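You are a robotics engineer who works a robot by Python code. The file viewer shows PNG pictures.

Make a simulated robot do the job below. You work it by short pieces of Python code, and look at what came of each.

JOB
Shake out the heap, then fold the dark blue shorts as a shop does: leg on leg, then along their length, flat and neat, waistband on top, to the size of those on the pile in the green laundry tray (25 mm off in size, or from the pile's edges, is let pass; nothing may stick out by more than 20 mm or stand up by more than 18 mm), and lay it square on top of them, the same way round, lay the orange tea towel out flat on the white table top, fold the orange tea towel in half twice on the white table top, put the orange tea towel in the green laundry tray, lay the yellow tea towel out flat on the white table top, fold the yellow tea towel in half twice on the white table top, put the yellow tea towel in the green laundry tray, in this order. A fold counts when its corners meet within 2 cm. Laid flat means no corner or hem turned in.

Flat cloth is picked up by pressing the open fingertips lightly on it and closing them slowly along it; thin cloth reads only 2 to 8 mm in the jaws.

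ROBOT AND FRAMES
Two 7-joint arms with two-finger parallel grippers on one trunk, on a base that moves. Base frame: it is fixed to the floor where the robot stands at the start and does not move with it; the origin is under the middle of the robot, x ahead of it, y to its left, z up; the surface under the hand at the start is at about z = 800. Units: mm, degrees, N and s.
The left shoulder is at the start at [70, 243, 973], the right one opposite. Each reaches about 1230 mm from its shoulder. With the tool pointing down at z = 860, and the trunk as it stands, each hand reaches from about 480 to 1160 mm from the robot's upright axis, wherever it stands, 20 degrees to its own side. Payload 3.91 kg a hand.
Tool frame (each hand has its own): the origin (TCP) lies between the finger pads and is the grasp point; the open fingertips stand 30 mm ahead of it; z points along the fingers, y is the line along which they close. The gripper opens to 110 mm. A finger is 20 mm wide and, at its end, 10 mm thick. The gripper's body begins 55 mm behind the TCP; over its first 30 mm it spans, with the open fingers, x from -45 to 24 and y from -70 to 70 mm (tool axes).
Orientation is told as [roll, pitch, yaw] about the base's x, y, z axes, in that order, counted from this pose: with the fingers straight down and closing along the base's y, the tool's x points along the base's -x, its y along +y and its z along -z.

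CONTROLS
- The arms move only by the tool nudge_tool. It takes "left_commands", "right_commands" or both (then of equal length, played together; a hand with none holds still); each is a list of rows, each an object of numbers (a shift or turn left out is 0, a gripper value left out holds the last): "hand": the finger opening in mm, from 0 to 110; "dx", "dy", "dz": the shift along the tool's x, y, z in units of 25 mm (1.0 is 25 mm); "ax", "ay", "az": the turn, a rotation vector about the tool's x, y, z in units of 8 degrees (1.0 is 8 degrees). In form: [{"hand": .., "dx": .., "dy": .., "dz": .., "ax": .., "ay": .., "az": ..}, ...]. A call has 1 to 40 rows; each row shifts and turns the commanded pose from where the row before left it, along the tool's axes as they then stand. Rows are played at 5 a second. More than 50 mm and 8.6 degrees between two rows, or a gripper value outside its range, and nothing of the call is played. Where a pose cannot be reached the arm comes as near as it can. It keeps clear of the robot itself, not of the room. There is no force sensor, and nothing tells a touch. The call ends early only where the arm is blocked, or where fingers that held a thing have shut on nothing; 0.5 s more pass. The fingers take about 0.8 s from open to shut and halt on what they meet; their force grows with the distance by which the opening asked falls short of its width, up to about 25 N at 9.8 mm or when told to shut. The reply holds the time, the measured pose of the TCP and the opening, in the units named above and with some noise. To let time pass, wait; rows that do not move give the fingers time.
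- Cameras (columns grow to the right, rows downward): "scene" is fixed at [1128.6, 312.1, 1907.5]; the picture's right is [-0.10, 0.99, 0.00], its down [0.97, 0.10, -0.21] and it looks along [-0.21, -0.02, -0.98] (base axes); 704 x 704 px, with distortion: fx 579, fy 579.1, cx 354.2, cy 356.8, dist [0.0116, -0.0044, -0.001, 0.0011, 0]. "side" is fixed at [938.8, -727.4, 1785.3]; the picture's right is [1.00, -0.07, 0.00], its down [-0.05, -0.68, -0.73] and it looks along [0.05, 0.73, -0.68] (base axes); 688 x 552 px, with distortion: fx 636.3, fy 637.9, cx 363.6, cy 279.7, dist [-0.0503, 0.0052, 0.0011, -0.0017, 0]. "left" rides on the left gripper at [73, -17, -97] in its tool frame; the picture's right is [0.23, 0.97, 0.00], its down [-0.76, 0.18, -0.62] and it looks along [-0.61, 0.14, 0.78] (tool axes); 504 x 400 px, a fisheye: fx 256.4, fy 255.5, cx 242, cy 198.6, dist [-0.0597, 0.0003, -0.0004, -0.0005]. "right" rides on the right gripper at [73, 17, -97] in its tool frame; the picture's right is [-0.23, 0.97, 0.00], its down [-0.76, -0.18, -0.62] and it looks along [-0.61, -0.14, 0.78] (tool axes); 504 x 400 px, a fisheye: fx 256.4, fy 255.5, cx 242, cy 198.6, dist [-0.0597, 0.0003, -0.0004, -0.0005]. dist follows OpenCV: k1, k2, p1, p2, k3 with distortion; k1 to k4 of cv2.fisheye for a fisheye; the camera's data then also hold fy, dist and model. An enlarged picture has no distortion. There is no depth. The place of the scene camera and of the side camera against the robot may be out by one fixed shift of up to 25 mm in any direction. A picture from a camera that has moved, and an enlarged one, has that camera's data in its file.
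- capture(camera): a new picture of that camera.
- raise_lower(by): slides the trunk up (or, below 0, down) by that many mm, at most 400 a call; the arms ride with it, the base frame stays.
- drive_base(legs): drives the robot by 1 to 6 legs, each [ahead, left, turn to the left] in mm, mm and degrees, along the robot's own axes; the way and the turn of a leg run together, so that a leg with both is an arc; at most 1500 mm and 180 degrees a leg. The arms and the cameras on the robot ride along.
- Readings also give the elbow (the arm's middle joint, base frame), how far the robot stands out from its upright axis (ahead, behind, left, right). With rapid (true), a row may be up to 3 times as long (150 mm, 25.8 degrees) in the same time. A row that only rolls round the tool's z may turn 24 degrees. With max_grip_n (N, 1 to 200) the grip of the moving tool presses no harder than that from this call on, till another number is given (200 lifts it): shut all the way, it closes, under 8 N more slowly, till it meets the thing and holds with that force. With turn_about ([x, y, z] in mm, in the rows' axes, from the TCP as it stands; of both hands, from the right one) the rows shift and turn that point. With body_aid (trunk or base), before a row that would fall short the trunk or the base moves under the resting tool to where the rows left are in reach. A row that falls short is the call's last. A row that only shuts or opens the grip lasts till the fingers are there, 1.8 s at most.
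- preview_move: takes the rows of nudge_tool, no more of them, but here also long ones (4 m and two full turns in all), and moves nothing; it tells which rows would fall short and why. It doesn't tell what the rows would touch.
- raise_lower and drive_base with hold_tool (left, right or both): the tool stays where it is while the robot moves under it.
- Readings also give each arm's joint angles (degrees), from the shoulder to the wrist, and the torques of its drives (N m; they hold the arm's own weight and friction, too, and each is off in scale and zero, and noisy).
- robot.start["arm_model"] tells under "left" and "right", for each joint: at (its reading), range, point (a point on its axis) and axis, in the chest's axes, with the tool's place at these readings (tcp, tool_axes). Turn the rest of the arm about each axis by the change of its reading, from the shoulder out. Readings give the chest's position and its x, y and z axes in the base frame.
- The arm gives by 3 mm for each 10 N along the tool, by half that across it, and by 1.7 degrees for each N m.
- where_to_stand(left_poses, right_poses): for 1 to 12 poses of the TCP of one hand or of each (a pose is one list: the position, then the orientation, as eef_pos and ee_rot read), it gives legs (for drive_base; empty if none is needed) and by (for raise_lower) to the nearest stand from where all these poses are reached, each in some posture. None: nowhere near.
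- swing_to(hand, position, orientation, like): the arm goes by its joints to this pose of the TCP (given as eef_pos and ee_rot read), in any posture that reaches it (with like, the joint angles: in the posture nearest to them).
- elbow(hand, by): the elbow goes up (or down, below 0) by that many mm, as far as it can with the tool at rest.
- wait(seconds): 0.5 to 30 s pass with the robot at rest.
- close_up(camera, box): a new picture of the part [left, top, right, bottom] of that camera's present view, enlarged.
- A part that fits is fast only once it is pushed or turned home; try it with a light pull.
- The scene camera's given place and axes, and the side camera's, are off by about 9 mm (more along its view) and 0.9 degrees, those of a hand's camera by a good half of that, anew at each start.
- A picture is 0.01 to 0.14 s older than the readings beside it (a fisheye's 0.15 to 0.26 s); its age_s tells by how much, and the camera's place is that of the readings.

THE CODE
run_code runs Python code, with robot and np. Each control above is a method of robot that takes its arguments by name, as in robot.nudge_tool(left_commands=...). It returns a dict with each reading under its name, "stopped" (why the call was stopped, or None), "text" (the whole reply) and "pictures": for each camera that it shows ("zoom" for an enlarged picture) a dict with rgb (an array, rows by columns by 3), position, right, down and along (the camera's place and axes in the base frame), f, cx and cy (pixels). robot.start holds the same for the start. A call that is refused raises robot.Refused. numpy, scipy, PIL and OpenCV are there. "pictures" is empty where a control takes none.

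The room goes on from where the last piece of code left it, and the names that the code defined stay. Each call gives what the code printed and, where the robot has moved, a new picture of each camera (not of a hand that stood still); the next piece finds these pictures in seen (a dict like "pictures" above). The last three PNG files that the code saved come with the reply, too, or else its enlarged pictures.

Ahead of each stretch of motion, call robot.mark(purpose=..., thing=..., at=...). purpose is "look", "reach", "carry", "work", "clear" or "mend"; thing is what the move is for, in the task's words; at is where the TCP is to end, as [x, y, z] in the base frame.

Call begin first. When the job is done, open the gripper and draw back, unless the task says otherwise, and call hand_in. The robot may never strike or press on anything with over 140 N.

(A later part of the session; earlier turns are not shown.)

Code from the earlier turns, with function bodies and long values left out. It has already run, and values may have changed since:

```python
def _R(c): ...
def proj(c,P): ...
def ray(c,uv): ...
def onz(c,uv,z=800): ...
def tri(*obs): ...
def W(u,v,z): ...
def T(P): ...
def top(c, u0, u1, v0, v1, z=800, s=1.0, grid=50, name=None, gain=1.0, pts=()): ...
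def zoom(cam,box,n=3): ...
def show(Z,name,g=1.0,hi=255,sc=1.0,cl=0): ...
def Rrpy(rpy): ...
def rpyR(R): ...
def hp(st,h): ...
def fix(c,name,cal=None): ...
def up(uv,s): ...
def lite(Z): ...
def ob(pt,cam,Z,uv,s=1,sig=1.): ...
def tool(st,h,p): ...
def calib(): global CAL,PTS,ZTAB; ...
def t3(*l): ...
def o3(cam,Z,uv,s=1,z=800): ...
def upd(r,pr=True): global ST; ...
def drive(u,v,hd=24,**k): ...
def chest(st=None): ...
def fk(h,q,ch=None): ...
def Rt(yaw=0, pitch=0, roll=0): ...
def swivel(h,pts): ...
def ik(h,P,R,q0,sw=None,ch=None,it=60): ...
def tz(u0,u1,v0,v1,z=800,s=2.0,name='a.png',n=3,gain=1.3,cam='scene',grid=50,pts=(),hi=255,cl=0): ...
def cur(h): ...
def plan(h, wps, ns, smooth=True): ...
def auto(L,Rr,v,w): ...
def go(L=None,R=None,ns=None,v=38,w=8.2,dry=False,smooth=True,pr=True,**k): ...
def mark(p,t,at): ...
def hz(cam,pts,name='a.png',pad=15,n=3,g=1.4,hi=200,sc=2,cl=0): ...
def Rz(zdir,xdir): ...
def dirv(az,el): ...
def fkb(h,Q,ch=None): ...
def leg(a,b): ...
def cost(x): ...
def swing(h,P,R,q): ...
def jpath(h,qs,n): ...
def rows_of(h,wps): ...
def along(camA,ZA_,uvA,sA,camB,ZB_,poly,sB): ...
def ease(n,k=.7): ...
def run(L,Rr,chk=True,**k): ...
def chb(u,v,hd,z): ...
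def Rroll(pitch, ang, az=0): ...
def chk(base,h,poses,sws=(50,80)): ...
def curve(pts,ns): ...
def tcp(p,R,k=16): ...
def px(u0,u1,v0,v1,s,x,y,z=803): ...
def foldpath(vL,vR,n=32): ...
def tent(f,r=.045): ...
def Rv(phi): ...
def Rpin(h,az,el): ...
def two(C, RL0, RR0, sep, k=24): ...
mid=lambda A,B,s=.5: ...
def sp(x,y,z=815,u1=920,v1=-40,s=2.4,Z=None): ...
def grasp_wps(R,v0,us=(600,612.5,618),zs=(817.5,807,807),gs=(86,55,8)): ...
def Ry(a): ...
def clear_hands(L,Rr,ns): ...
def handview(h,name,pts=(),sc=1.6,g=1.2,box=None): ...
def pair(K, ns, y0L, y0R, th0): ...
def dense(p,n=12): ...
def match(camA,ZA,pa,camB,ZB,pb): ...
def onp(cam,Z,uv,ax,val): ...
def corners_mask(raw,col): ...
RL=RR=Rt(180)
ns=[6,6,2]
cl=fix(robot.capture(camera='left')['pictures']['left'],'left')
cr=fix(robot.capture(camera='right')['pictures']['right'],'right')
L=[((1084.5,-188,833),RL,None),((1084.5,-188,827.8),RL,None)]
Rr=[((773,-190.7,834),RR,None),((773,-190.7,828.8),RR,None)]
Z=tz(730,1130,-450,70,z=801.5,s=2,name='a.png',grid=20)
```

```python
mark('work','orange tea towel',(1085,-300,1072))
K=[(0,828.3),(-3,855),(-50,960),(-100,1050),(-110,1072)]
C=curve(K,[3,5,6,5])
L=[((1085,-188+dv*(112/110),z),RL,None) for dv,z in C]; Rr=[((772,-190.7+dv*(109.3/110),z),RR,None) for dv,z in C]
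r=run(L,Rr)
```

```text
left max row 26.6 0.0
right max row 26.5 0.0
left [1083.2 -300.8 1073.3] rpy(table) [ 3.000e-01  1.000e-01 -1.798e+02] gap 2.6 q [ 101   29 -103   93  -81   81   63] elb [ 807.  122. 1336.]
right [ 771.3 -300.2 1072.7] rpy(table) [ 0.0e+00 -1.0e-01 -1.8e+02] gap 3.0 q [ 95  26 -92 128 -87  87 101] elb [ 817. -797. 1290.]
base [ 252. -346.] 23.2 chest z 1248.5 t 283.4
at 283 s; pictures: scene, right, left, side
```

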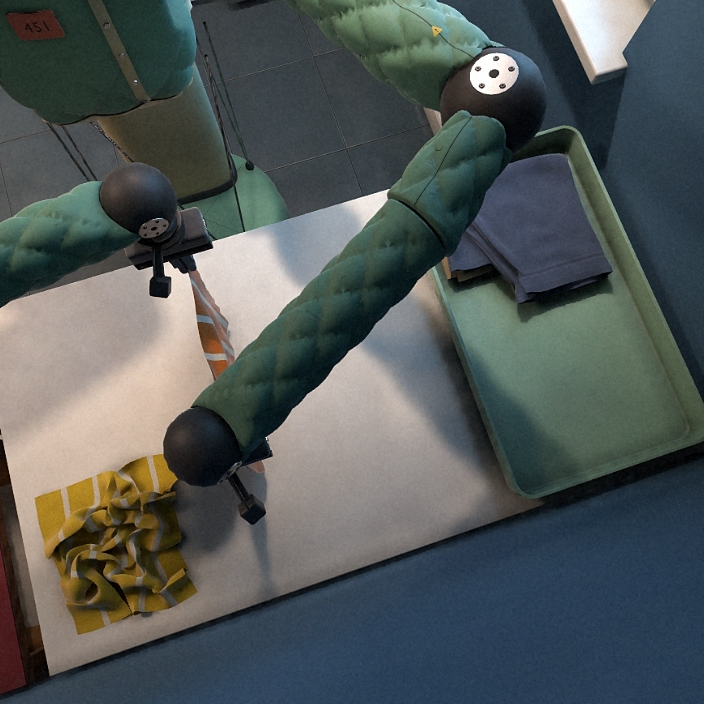

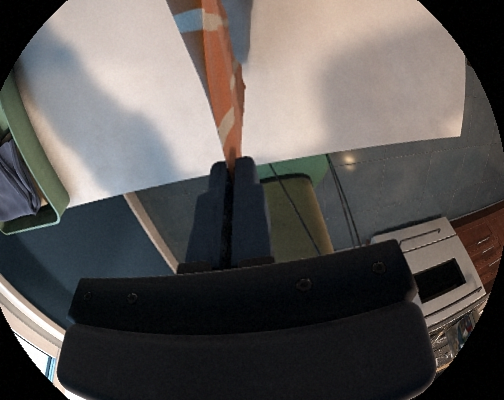

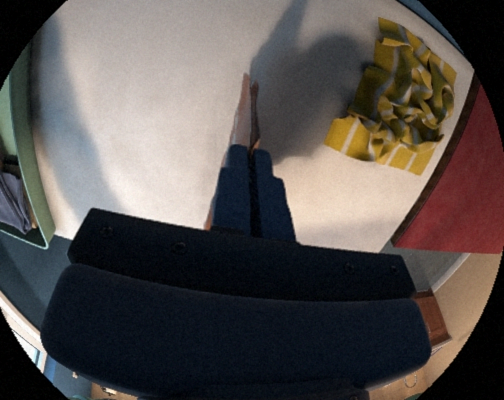

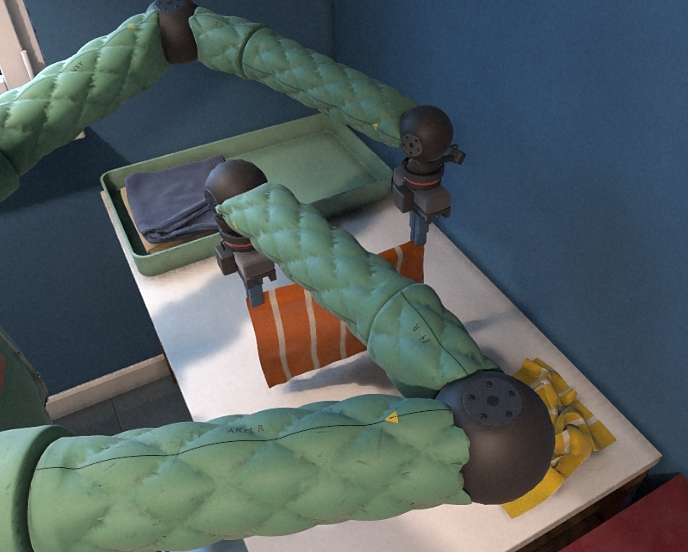

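```python
mark('work','orange tea towel',(1085,-15,834))
K=[(-300,1042,0),(-280,1034,-2),(-245,1008,-6),(-135,905,-20),(-55,838,-28),(-34,817,-30),(-30,808,-30)]
C=curve(K,[4,2,6,5,2,2])
L=[(tcp((1085,v,z),Rt(180,0,ro),30),Rt(180,0,ro),None) for v,z,ro in C]; Rr=[(tcp((772,v,z+1),Rt(180,0,ro),30),Rt(180,0,ro),None) for v,z,ro in C]
r=run(L,Rr)
Z=tz(730,1130,-320,60,z=803,s=2,name='a.png',grid=20)
```

```text
left max row 27.3 2.5
right max row 27.3 2.5
left [1083.5  -15.6  835.2] rpy(table) [ 30.    0.3 180. ] gap 2.6 q [ 77  55 -97  87 -68  57  22] elb [ 661.  310. 1169.]
right [771.6 -15.  836.1] rpy(table) [  29.8    0.3 -180. ] gap 2.6 q [  83  -18 -111   82  -89   99  101] elb [ 818. -394. 1180.]
base [ 252. -346.] 23.2 chest z 1249.7 t 288.8
at 289 s; pictures: scene, right, left, side, a.png
```

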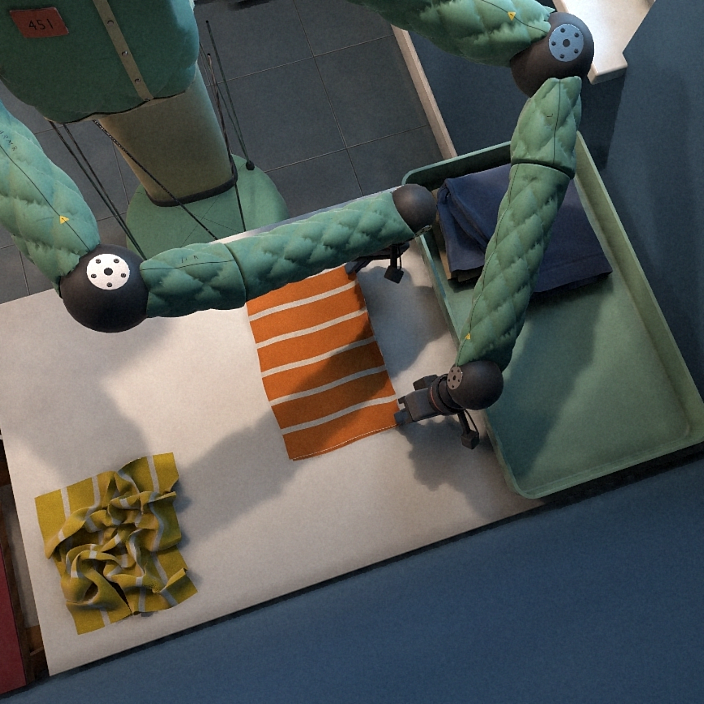

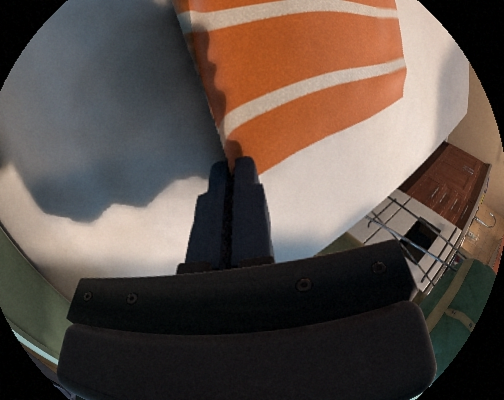

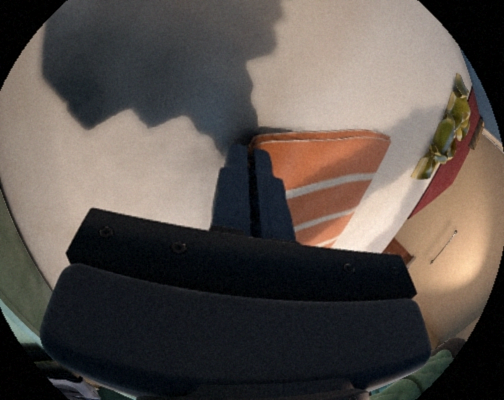

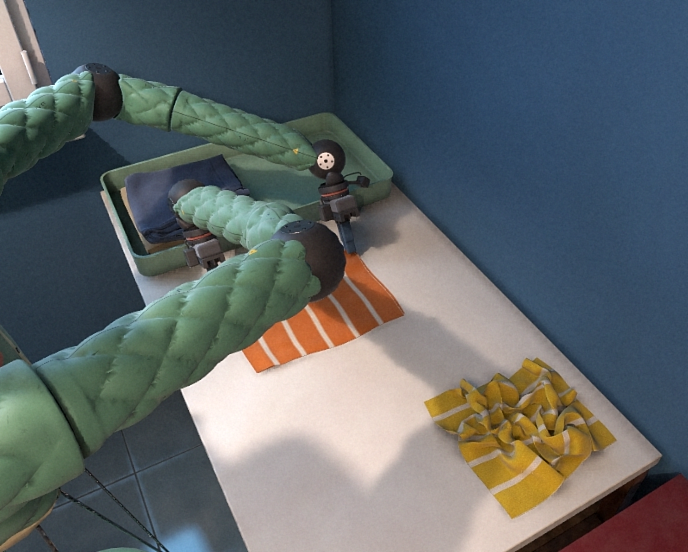

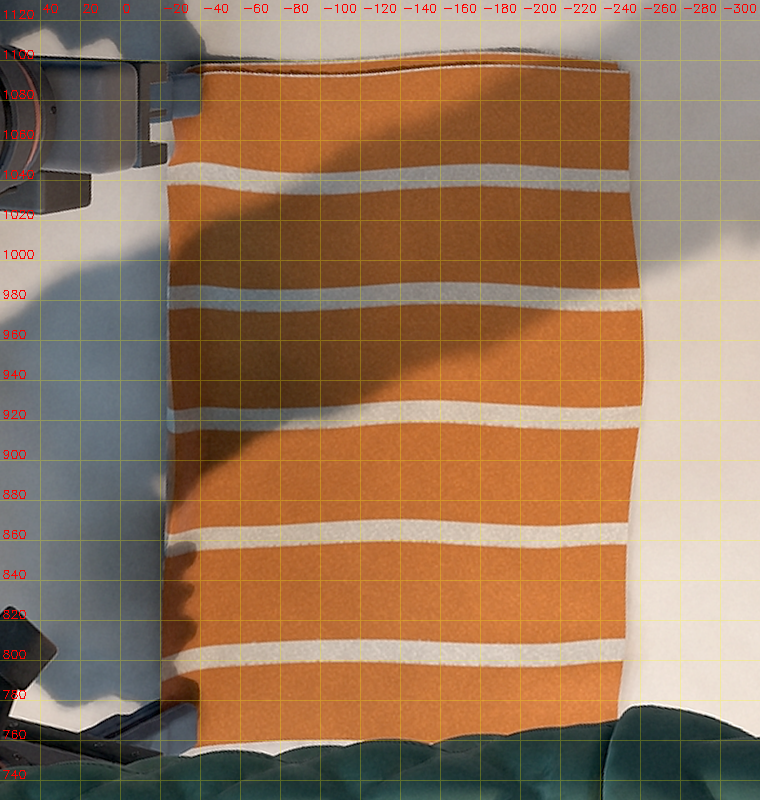

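```python
mark('clear','orange tea towel',(1085,20,875))
R30=Rt(180,0,-30)
def pp(u,v,z,R): return tcp((u,v,z),R,30)
L=[(pp(1085,-21,813.5,R30),R30,22),(pp(1085,4,836,R30),R30,26)]
Rr=[(pp(772,-21,814.5,R30),R30,22),(pp(772,4,837,R30),R30,26)]
r=go(L,Rr,ns=[4,2],pr=False)
mark('reach','orange tea towel',(927,-34,832))
RL=RR=Rt(270)
L=[((1055,10,885),Rt(205,0,-18),34),((975,-15,885),Rt(245,0,-5),44),((931,-32,868),Rt(268),48),((928,-34,854),RL,48)]
Rr=[((782,-75,892),Rt(205,0,-18),34),((865,-195,888),Rt(245,0,-5),44),((922,-223,868),Rt(268),48),((928,-224,854),RR,48)]
ns=[4,6,4,2]; print(clear_hands(L,Rr,ns)); go(L,Rr,ns=ns,dry=True)
```

```text
[156 148 138 129 117 102  88  76  67  60  54  46  43  44  43  42]
rows [4, 6, 4, 2] max step 27.4
every row is in reach
at 291 s; pictures: scene, right, left, side
```

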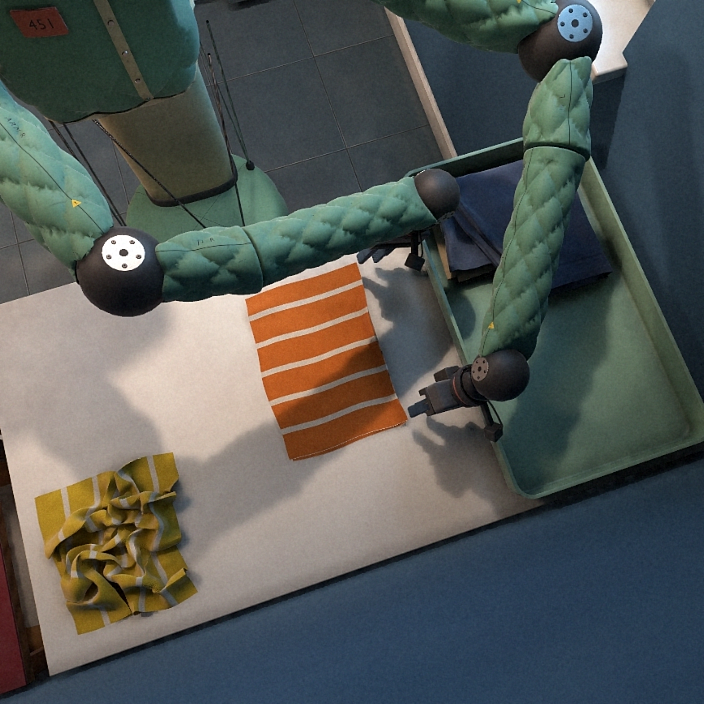

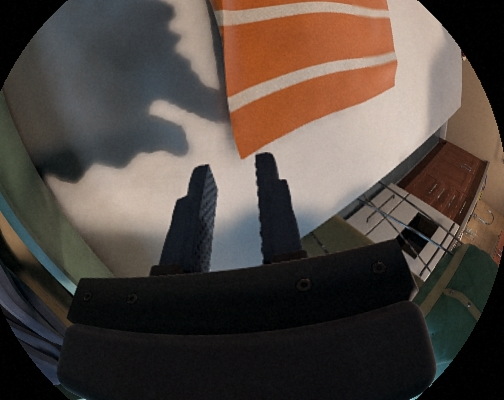

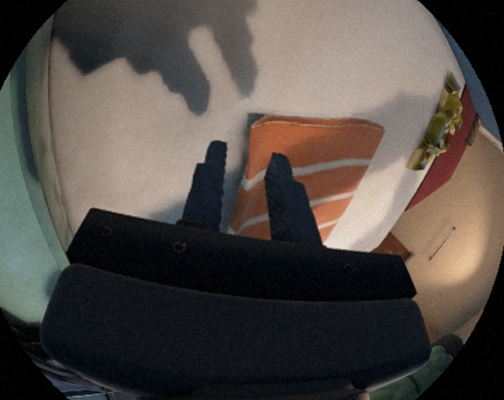

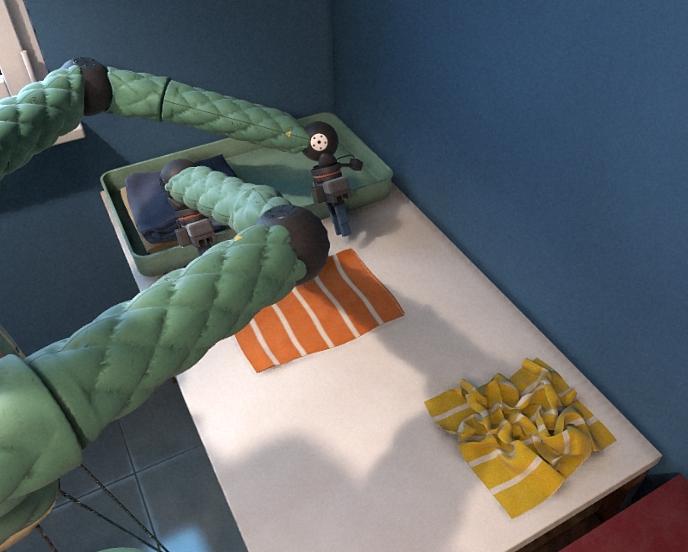

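```python
Z=tz(730,1130,-300,20,z=803,s=2.4,name='a.png',grid=20)
Zs=zoom('side',[235,285,415,385]); show(Zs,'b.png',g=1.2)
Zl=zoom('left',[220,80,400,190]); show(Zl,'c.png',g=1.4)
```

```text
at 291 s; pictures: a.png, b.png, c.png
```

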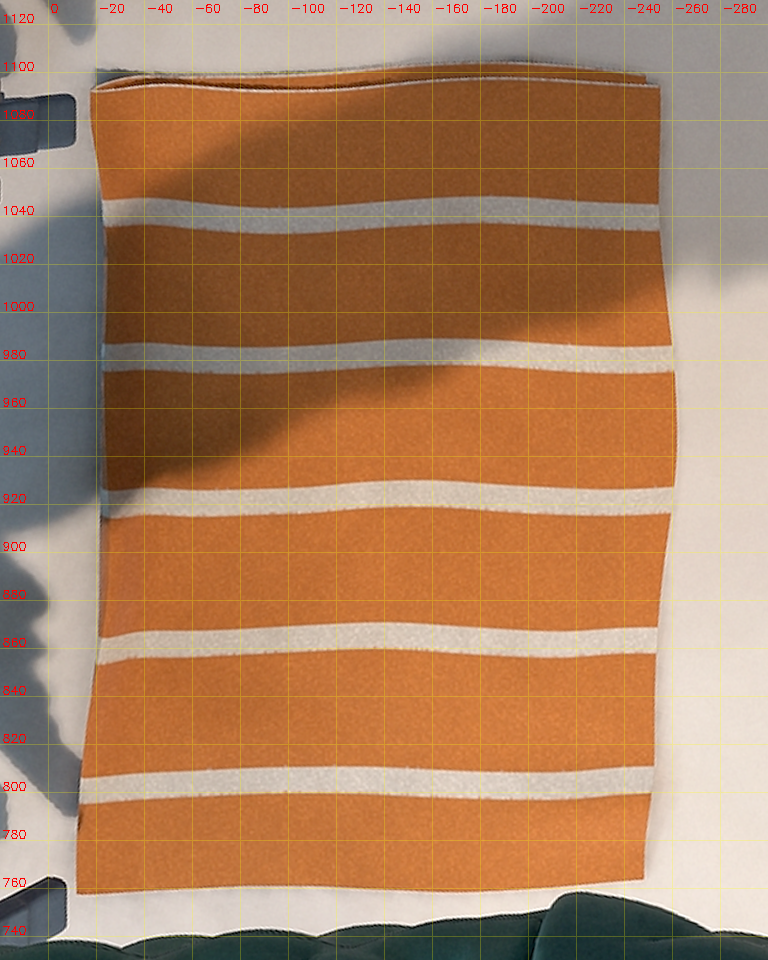

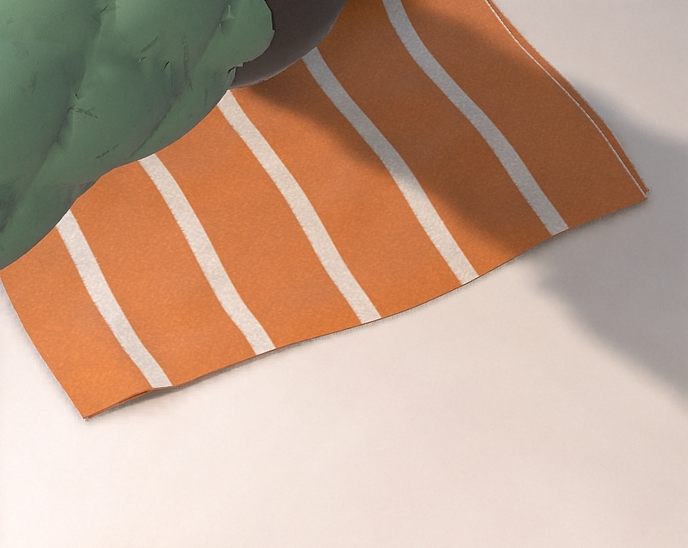

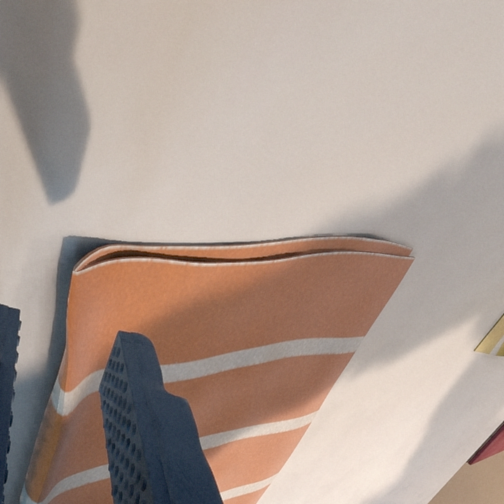

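```python
L=[((1055,10,885),Rt(205,0,-18),34),((975,-15,885),Rt(245,0,-5),44),((932,-33,868),Rt(268),48),((928.5,-35,854),RL,48)]
Rr=[((782,-75,892),Rt(205,0,-18),34),((865,-195,888),Rt(245,0,-5),44),((925,-222,868),Rt(268),48),((931,-223,854),RR,48)]
r=go(L,Rr,ns=ns)
cl=fix(robot.capture(camera='left')['pictures']['left'],'left'); cr=fix(robot.capture(camera='right')['pictures']['right'],'right')
top(cl,870,980,-90,20,z=806,s=5,grid=10,name='a.png'); top(cr,870,980,-280,-170,z=803,s=5,grid=10,name='b.png')
Zs=zoom('side',[265,300,385,396]); show(Zs,'c.png',g=1.3)
```

```text
left [926.5 -35.4 854.6] rpy(table) [ -0.1  -0.  -89.9] gap 46.6 q [  89   59 -112  114 -100   70  148] elb [ 637.  336. 1233.]
right [ 930.4 -221.9  855. ] rpy(table) [  0.    0.2 -90. ] gap 47.7 q [  85   15 -106   99  -98   74   -4] elb [ 846. -699. 1196.]
base [ 252. -346.] 23.2 chest z 1249.8 t 295.0
at 295 s; pictures: scene, right, left, side, a.png, b.png, c.png
```

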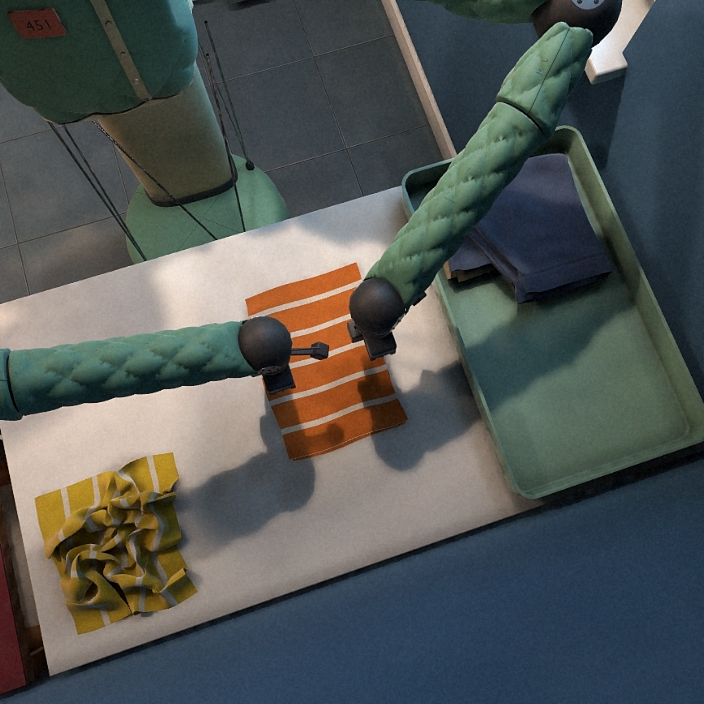

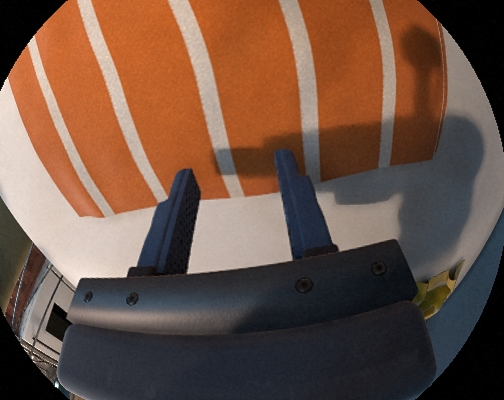

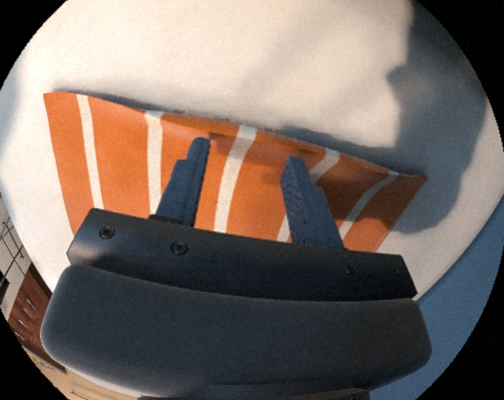

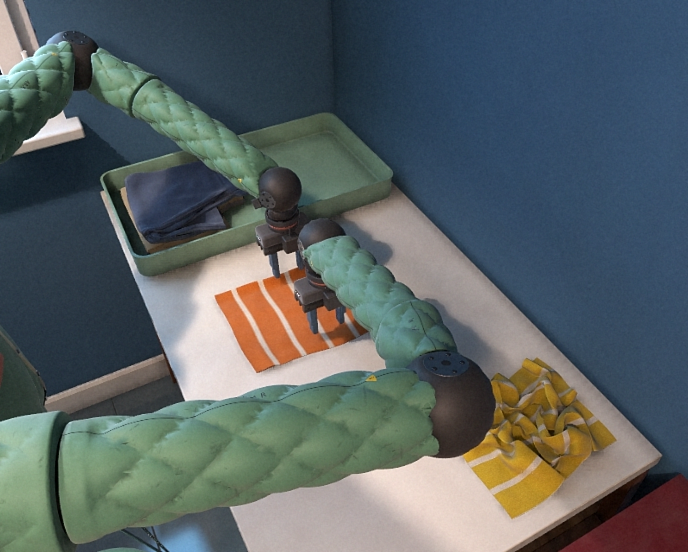

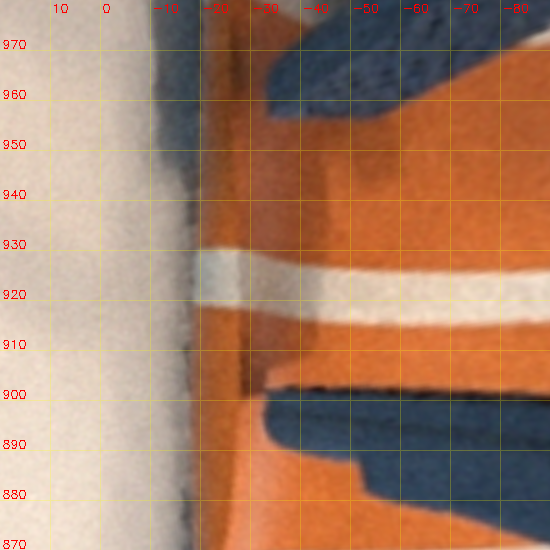

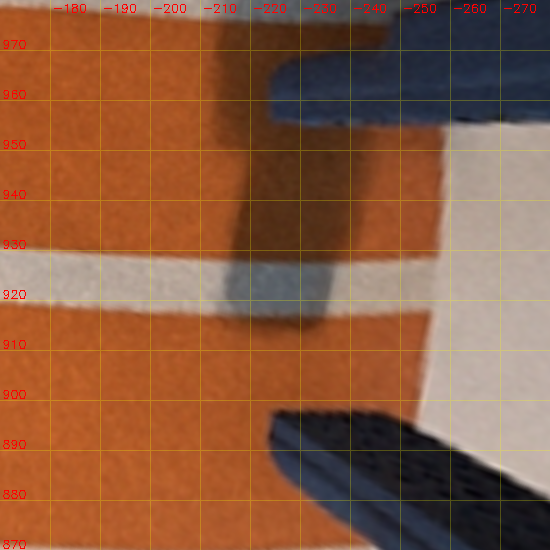

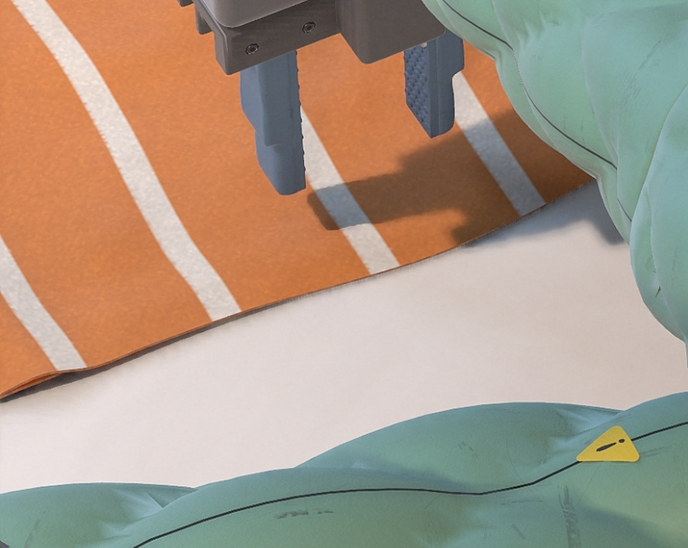

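```python
L=[((928.5,-42,835),RL,None),((928.5,-42,829),RL,None)]
Rr=[((931,-223,836),RR,None),((931,-223,830.1),RR,None)]
r=go(L,Rr,ns=[2,2])
r=go([(None,None,0)],[(None,None,0)],ns=[9])
Z=zoom('left',[170,70,330,210]); show(Z,'a.png',g=1.3)
Zs=zoom('side',[265,300,385,396]); show(Zs,'c.png',g=1.3)
Z=tz(730,1130,-300,20,z=803,s=2.4,name='b.png',grid=20)
```

```text
left [926.2 -43.4 832.3] rpy(table) [ -0.2  -0.1 -89.9] gap 46.6 q [  87   58 -112  113 -102   68  149] elb [ 646.  328. 1222.]
right [ 929.7 -222.4  832.9] rpy(table) [  0.    0.2 -90. ] gap 47.7 q [  84   14 -107   98 -100   72   -4] elb [ 845. -697. 1182.]
base [ 252. -346.] 23.2 chest z 1250.1 t 296.1
left [926.5 -42.2 830.8] rpy(table) [  0.1  -0.1 -89.9] gap 6.7 q [  87   58 -112  113 -102   68  149] elb [ 645.  329. 1220.]
right [ 930.4 -221.5  832.7] rpy(table) [ -0.1  -0.2 -90.1] gap 2.6 q [  84   14 -107   98  -99   73   -5] elb [ 845. -695. 1182.]
base [ 252. -346.] 23.2 chest z 1249.9 t 313.9
at 314 s; pictures: scene, right, left, side, a.png, c.png, b.png
```

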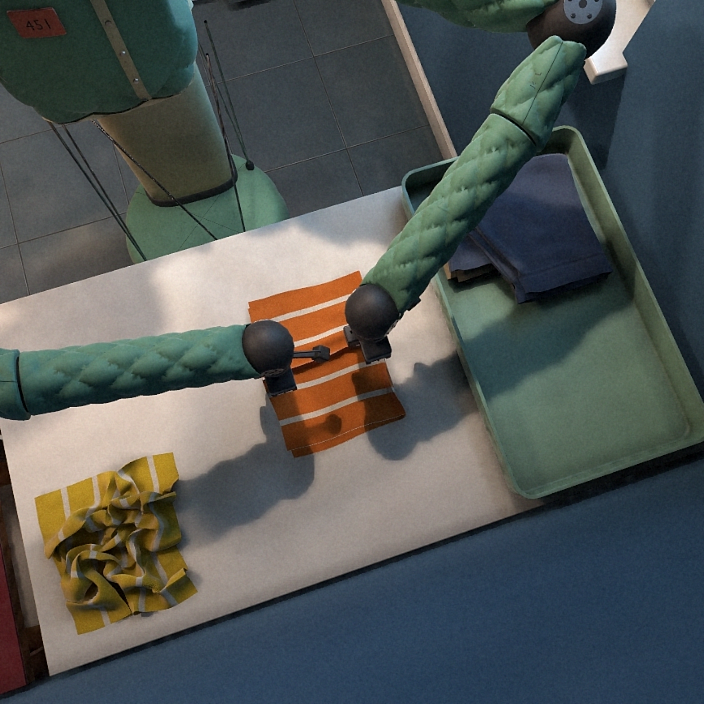

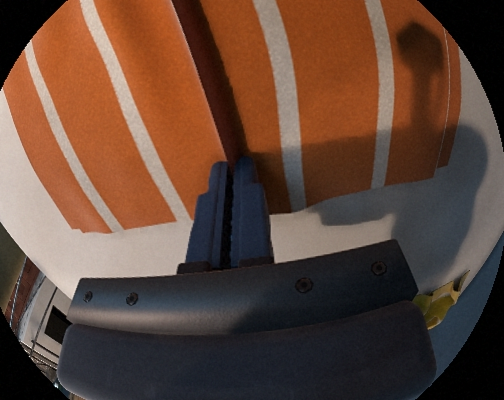

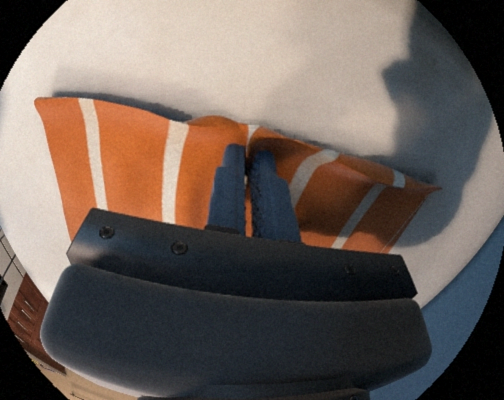

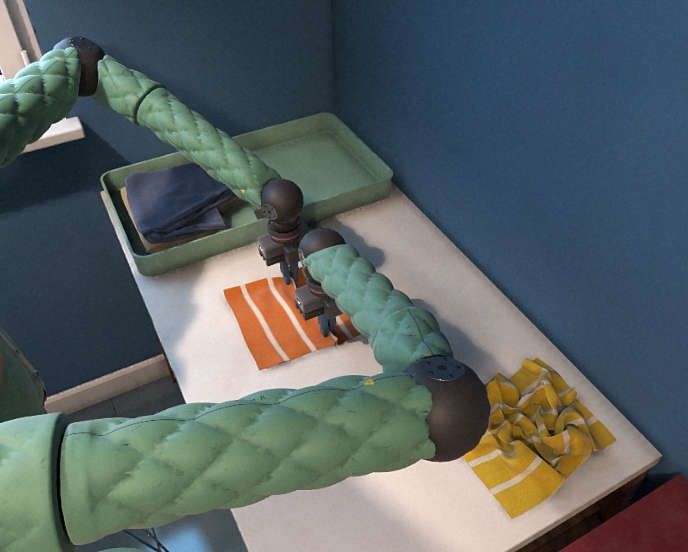

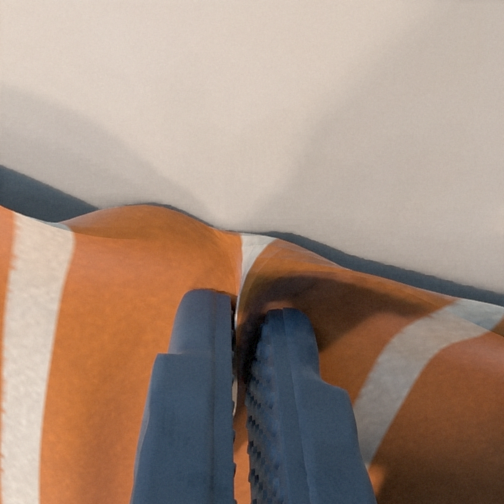

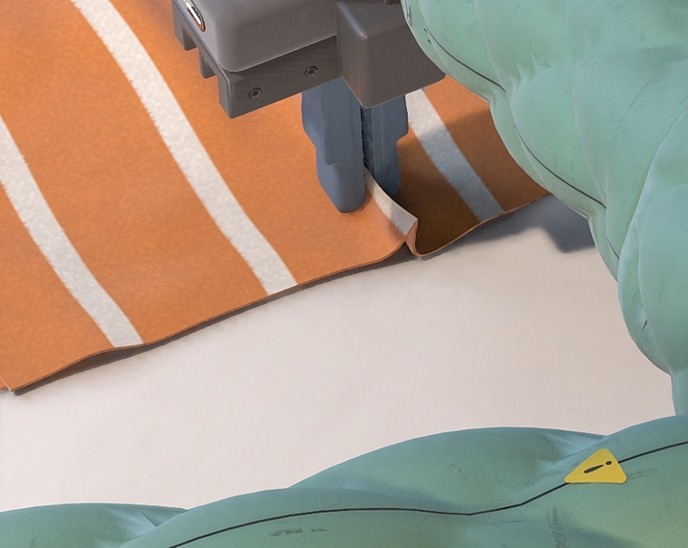

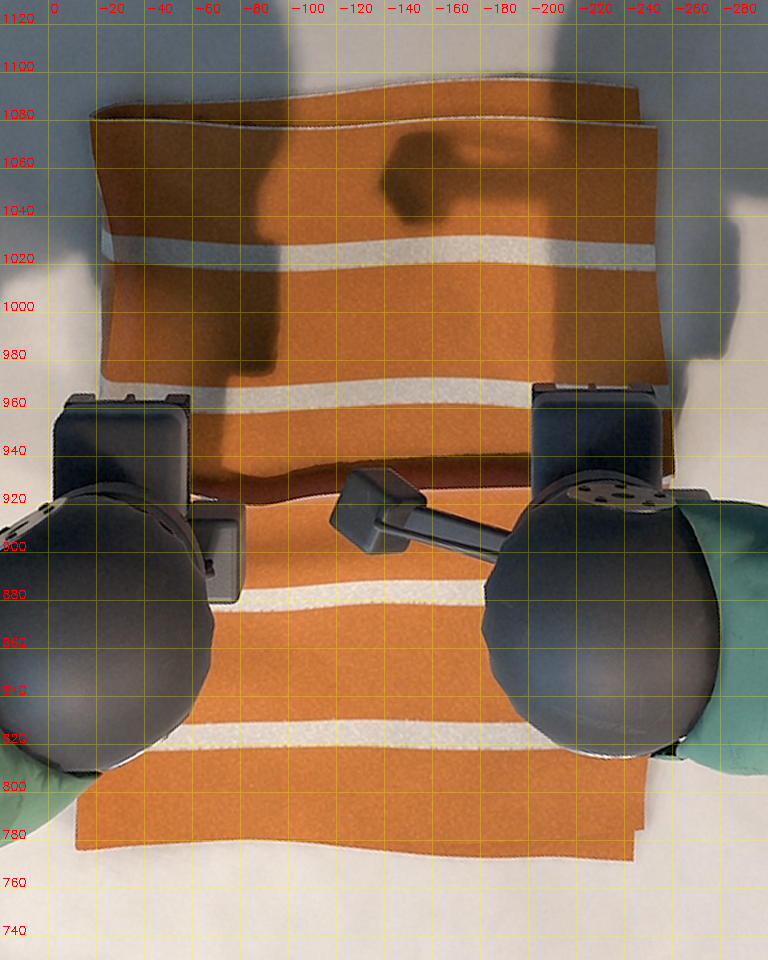

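```python
Z=zoom('left',[130,60,380,220]); show(Z,'a.png',g=1.8,sc=1.5)
Zs=zoom('side',[305,315,365,363]); show(Zs,'b.png',g=2.0)
Zr=zoom('right',[150,0,330,200]); show(Zr,'c.png',g=1.8)
```

```text
at 314 s; pictures: a.png, b.png, c.png
```

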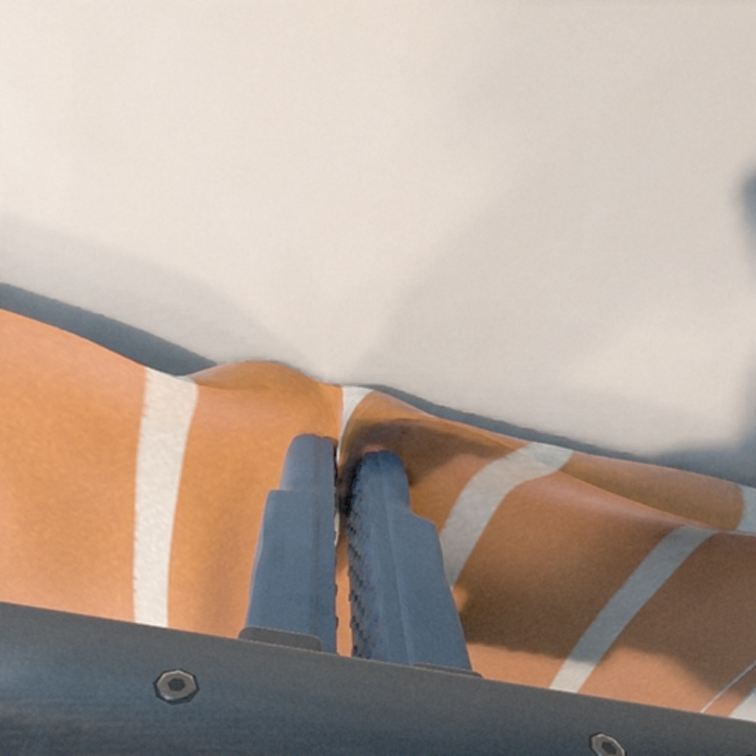

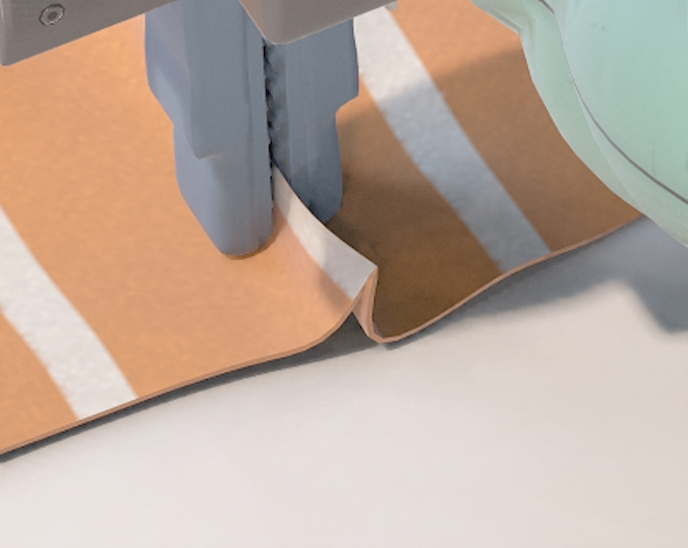

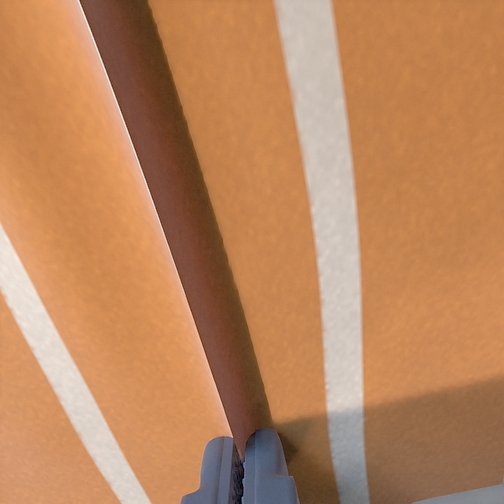

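```python
mark('mend','orange tea towel',(931,-215,850))
r=go(None,[(None,None,34),((931,-222,846),RR,36)],ns=[4,2])
Zs=zoom('side',[265,300,385,396]); show(Zs,'c.png',g=1.5)
Z=tz(730,1130,-300,20,z=803,s=2.4,name='b.png',grid=20)
```

```text
left [926.6 -42.1 830.7] rpy(table) [  0.1  -0.1 -89.9] gap 6.7 q [  87   58 -112  113 -102   68  149] elb [ 645.  329. 1221.]
right [ 930.5 -221.3  847.1] rpy(table) [ -0.1   0.  -90. ] gap 37.0 q [  85   14 -107   99  -98   73   -4] elb [ 847. -697. 1194.]
base [ 252. -346.] 23.2 chest z 1250.0 t 321.7
at 322 s; pictures: scene, right, side, c.png, b.png
```

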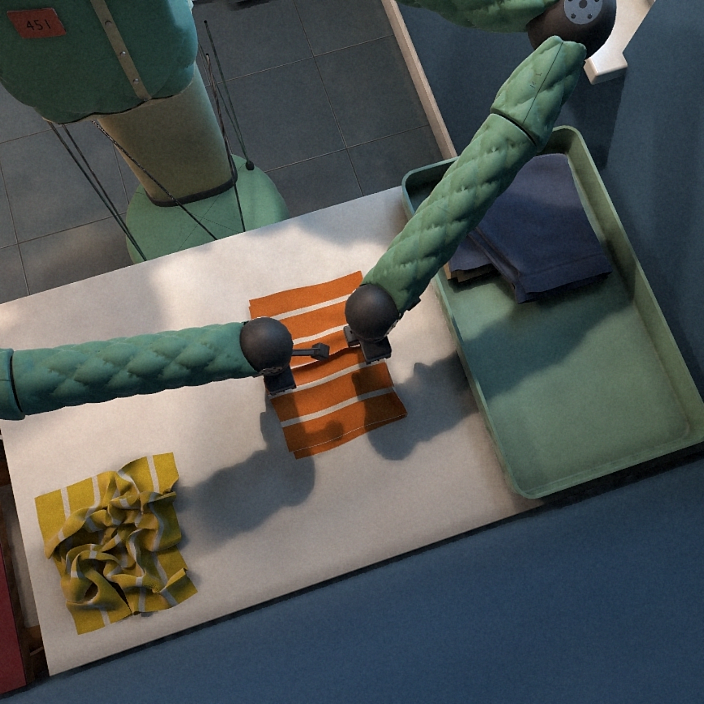

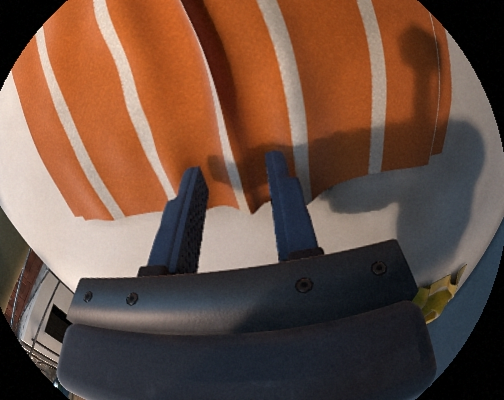

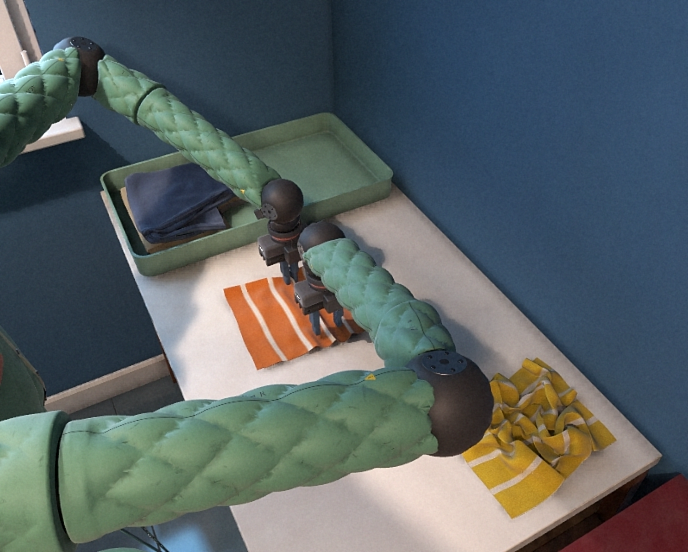

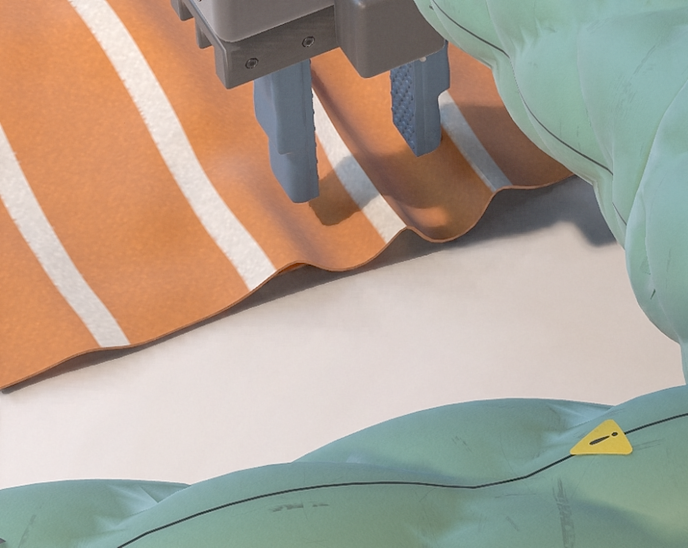

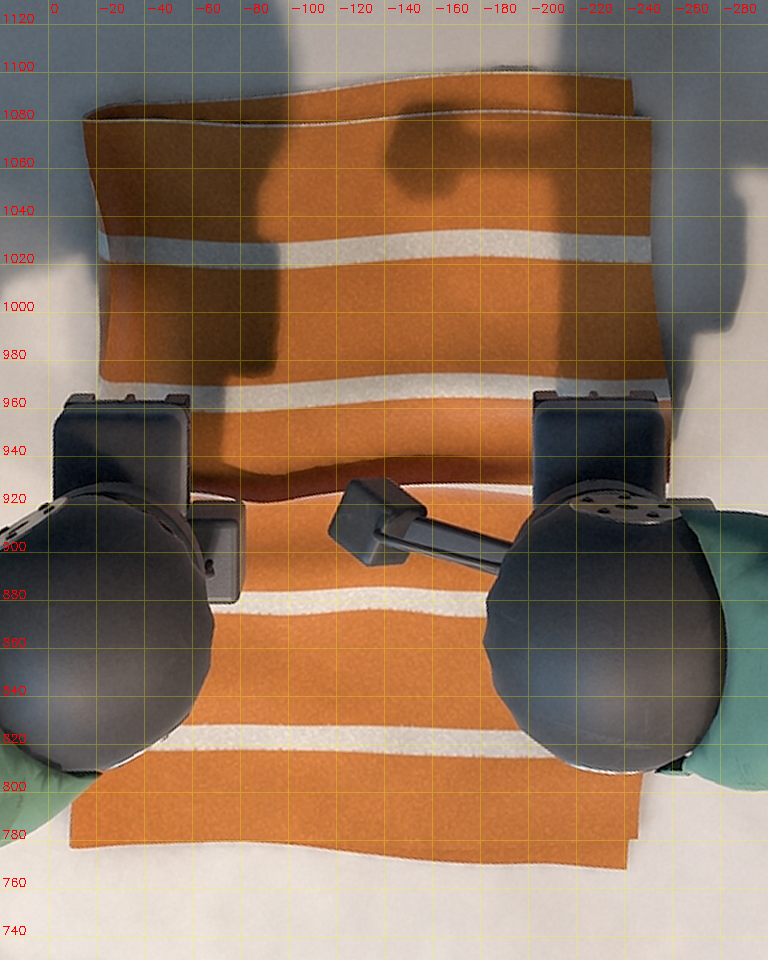

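```python
mark('work','orange tea towel',(928,-42,892))
e=ease(6)
L=[((928,-42,829+63*s),RL,None) for s in e]; Rr=[((931,-222,846+8*s),RR,36+34*min(1,2*s)) for s in e]
r=go(L,Rr,ns=[1]*6,smooth=False)
Zs=zoom('side',[240,260,400,388]); show(Zs,'c.png',g=1.5)
Z=tz(730,1130,-300,20,z=803,s=2.4,name='b.png',grid=20)
```

```text
left [926.7 -41.9 892.9] rpy(table) [  0.   -0.2 -89.9] gap 2.2 q [  92   60 -110  116  -98   72  148] elb [ 633.  339. 1246.]
right [ 930.8 -221.3  855. ] rpy(table) [  0.2  -0.2 -90. ] gap 69.9 q [  86   14 -106   99  -98   74   -4] elb [ 847. -697. 1199.]
base [ 252. -346.] 23.2 chest z 1250.2 t 323.5
at 323 s; pictures: scene, right, left, side, c.png, b.png
```

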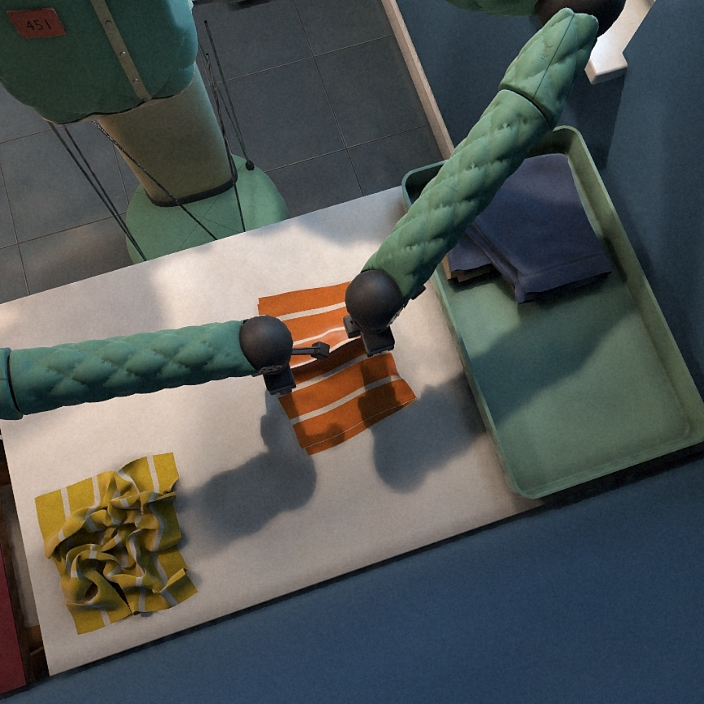

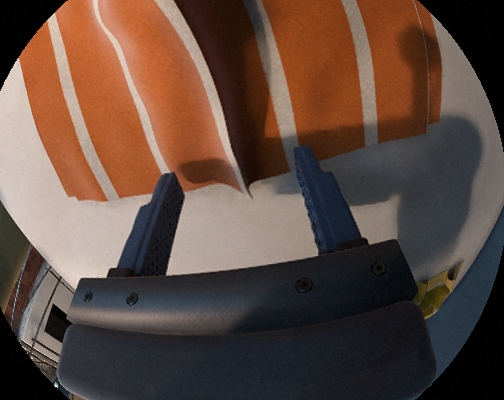

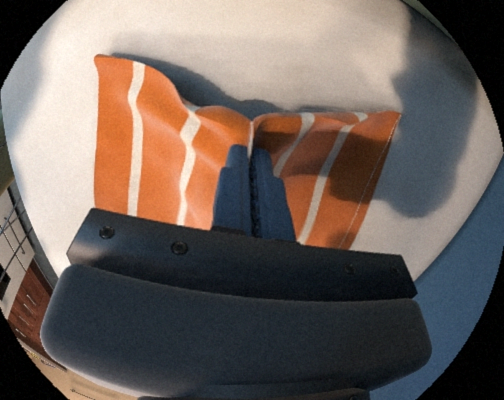

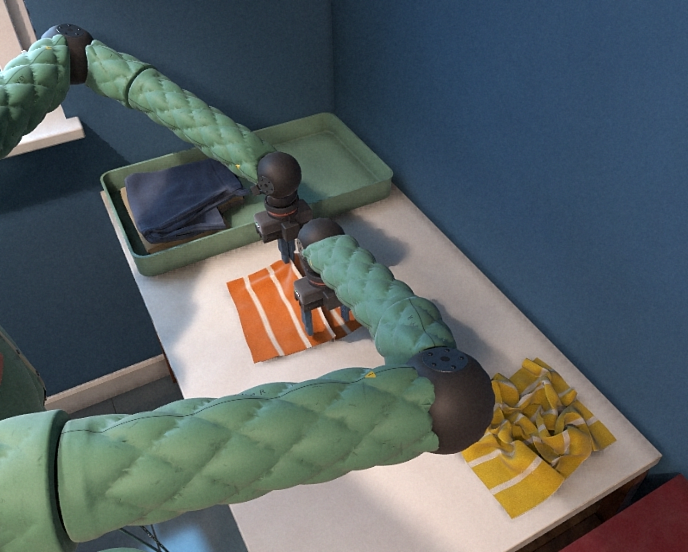

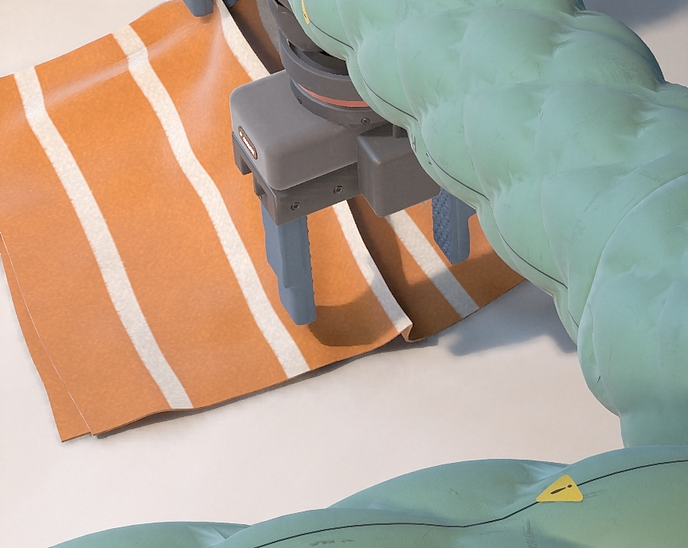

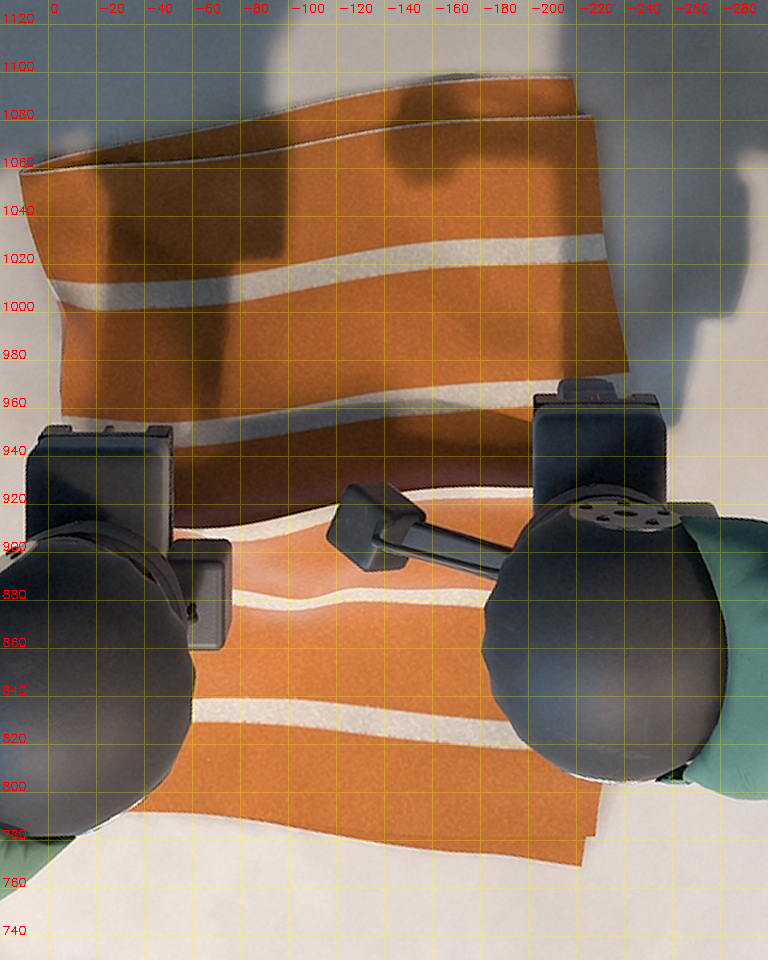

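```python
Z=zoom('left',[80,30,410,230]); show(Z,'a.png',g=1.6,sc=1.5)
Zs=zoom('side',[290,305,370,369]); show(Zs,'b.png',g=2.0)
```

```text
at 323 s; pictures: a.png, b.png
```

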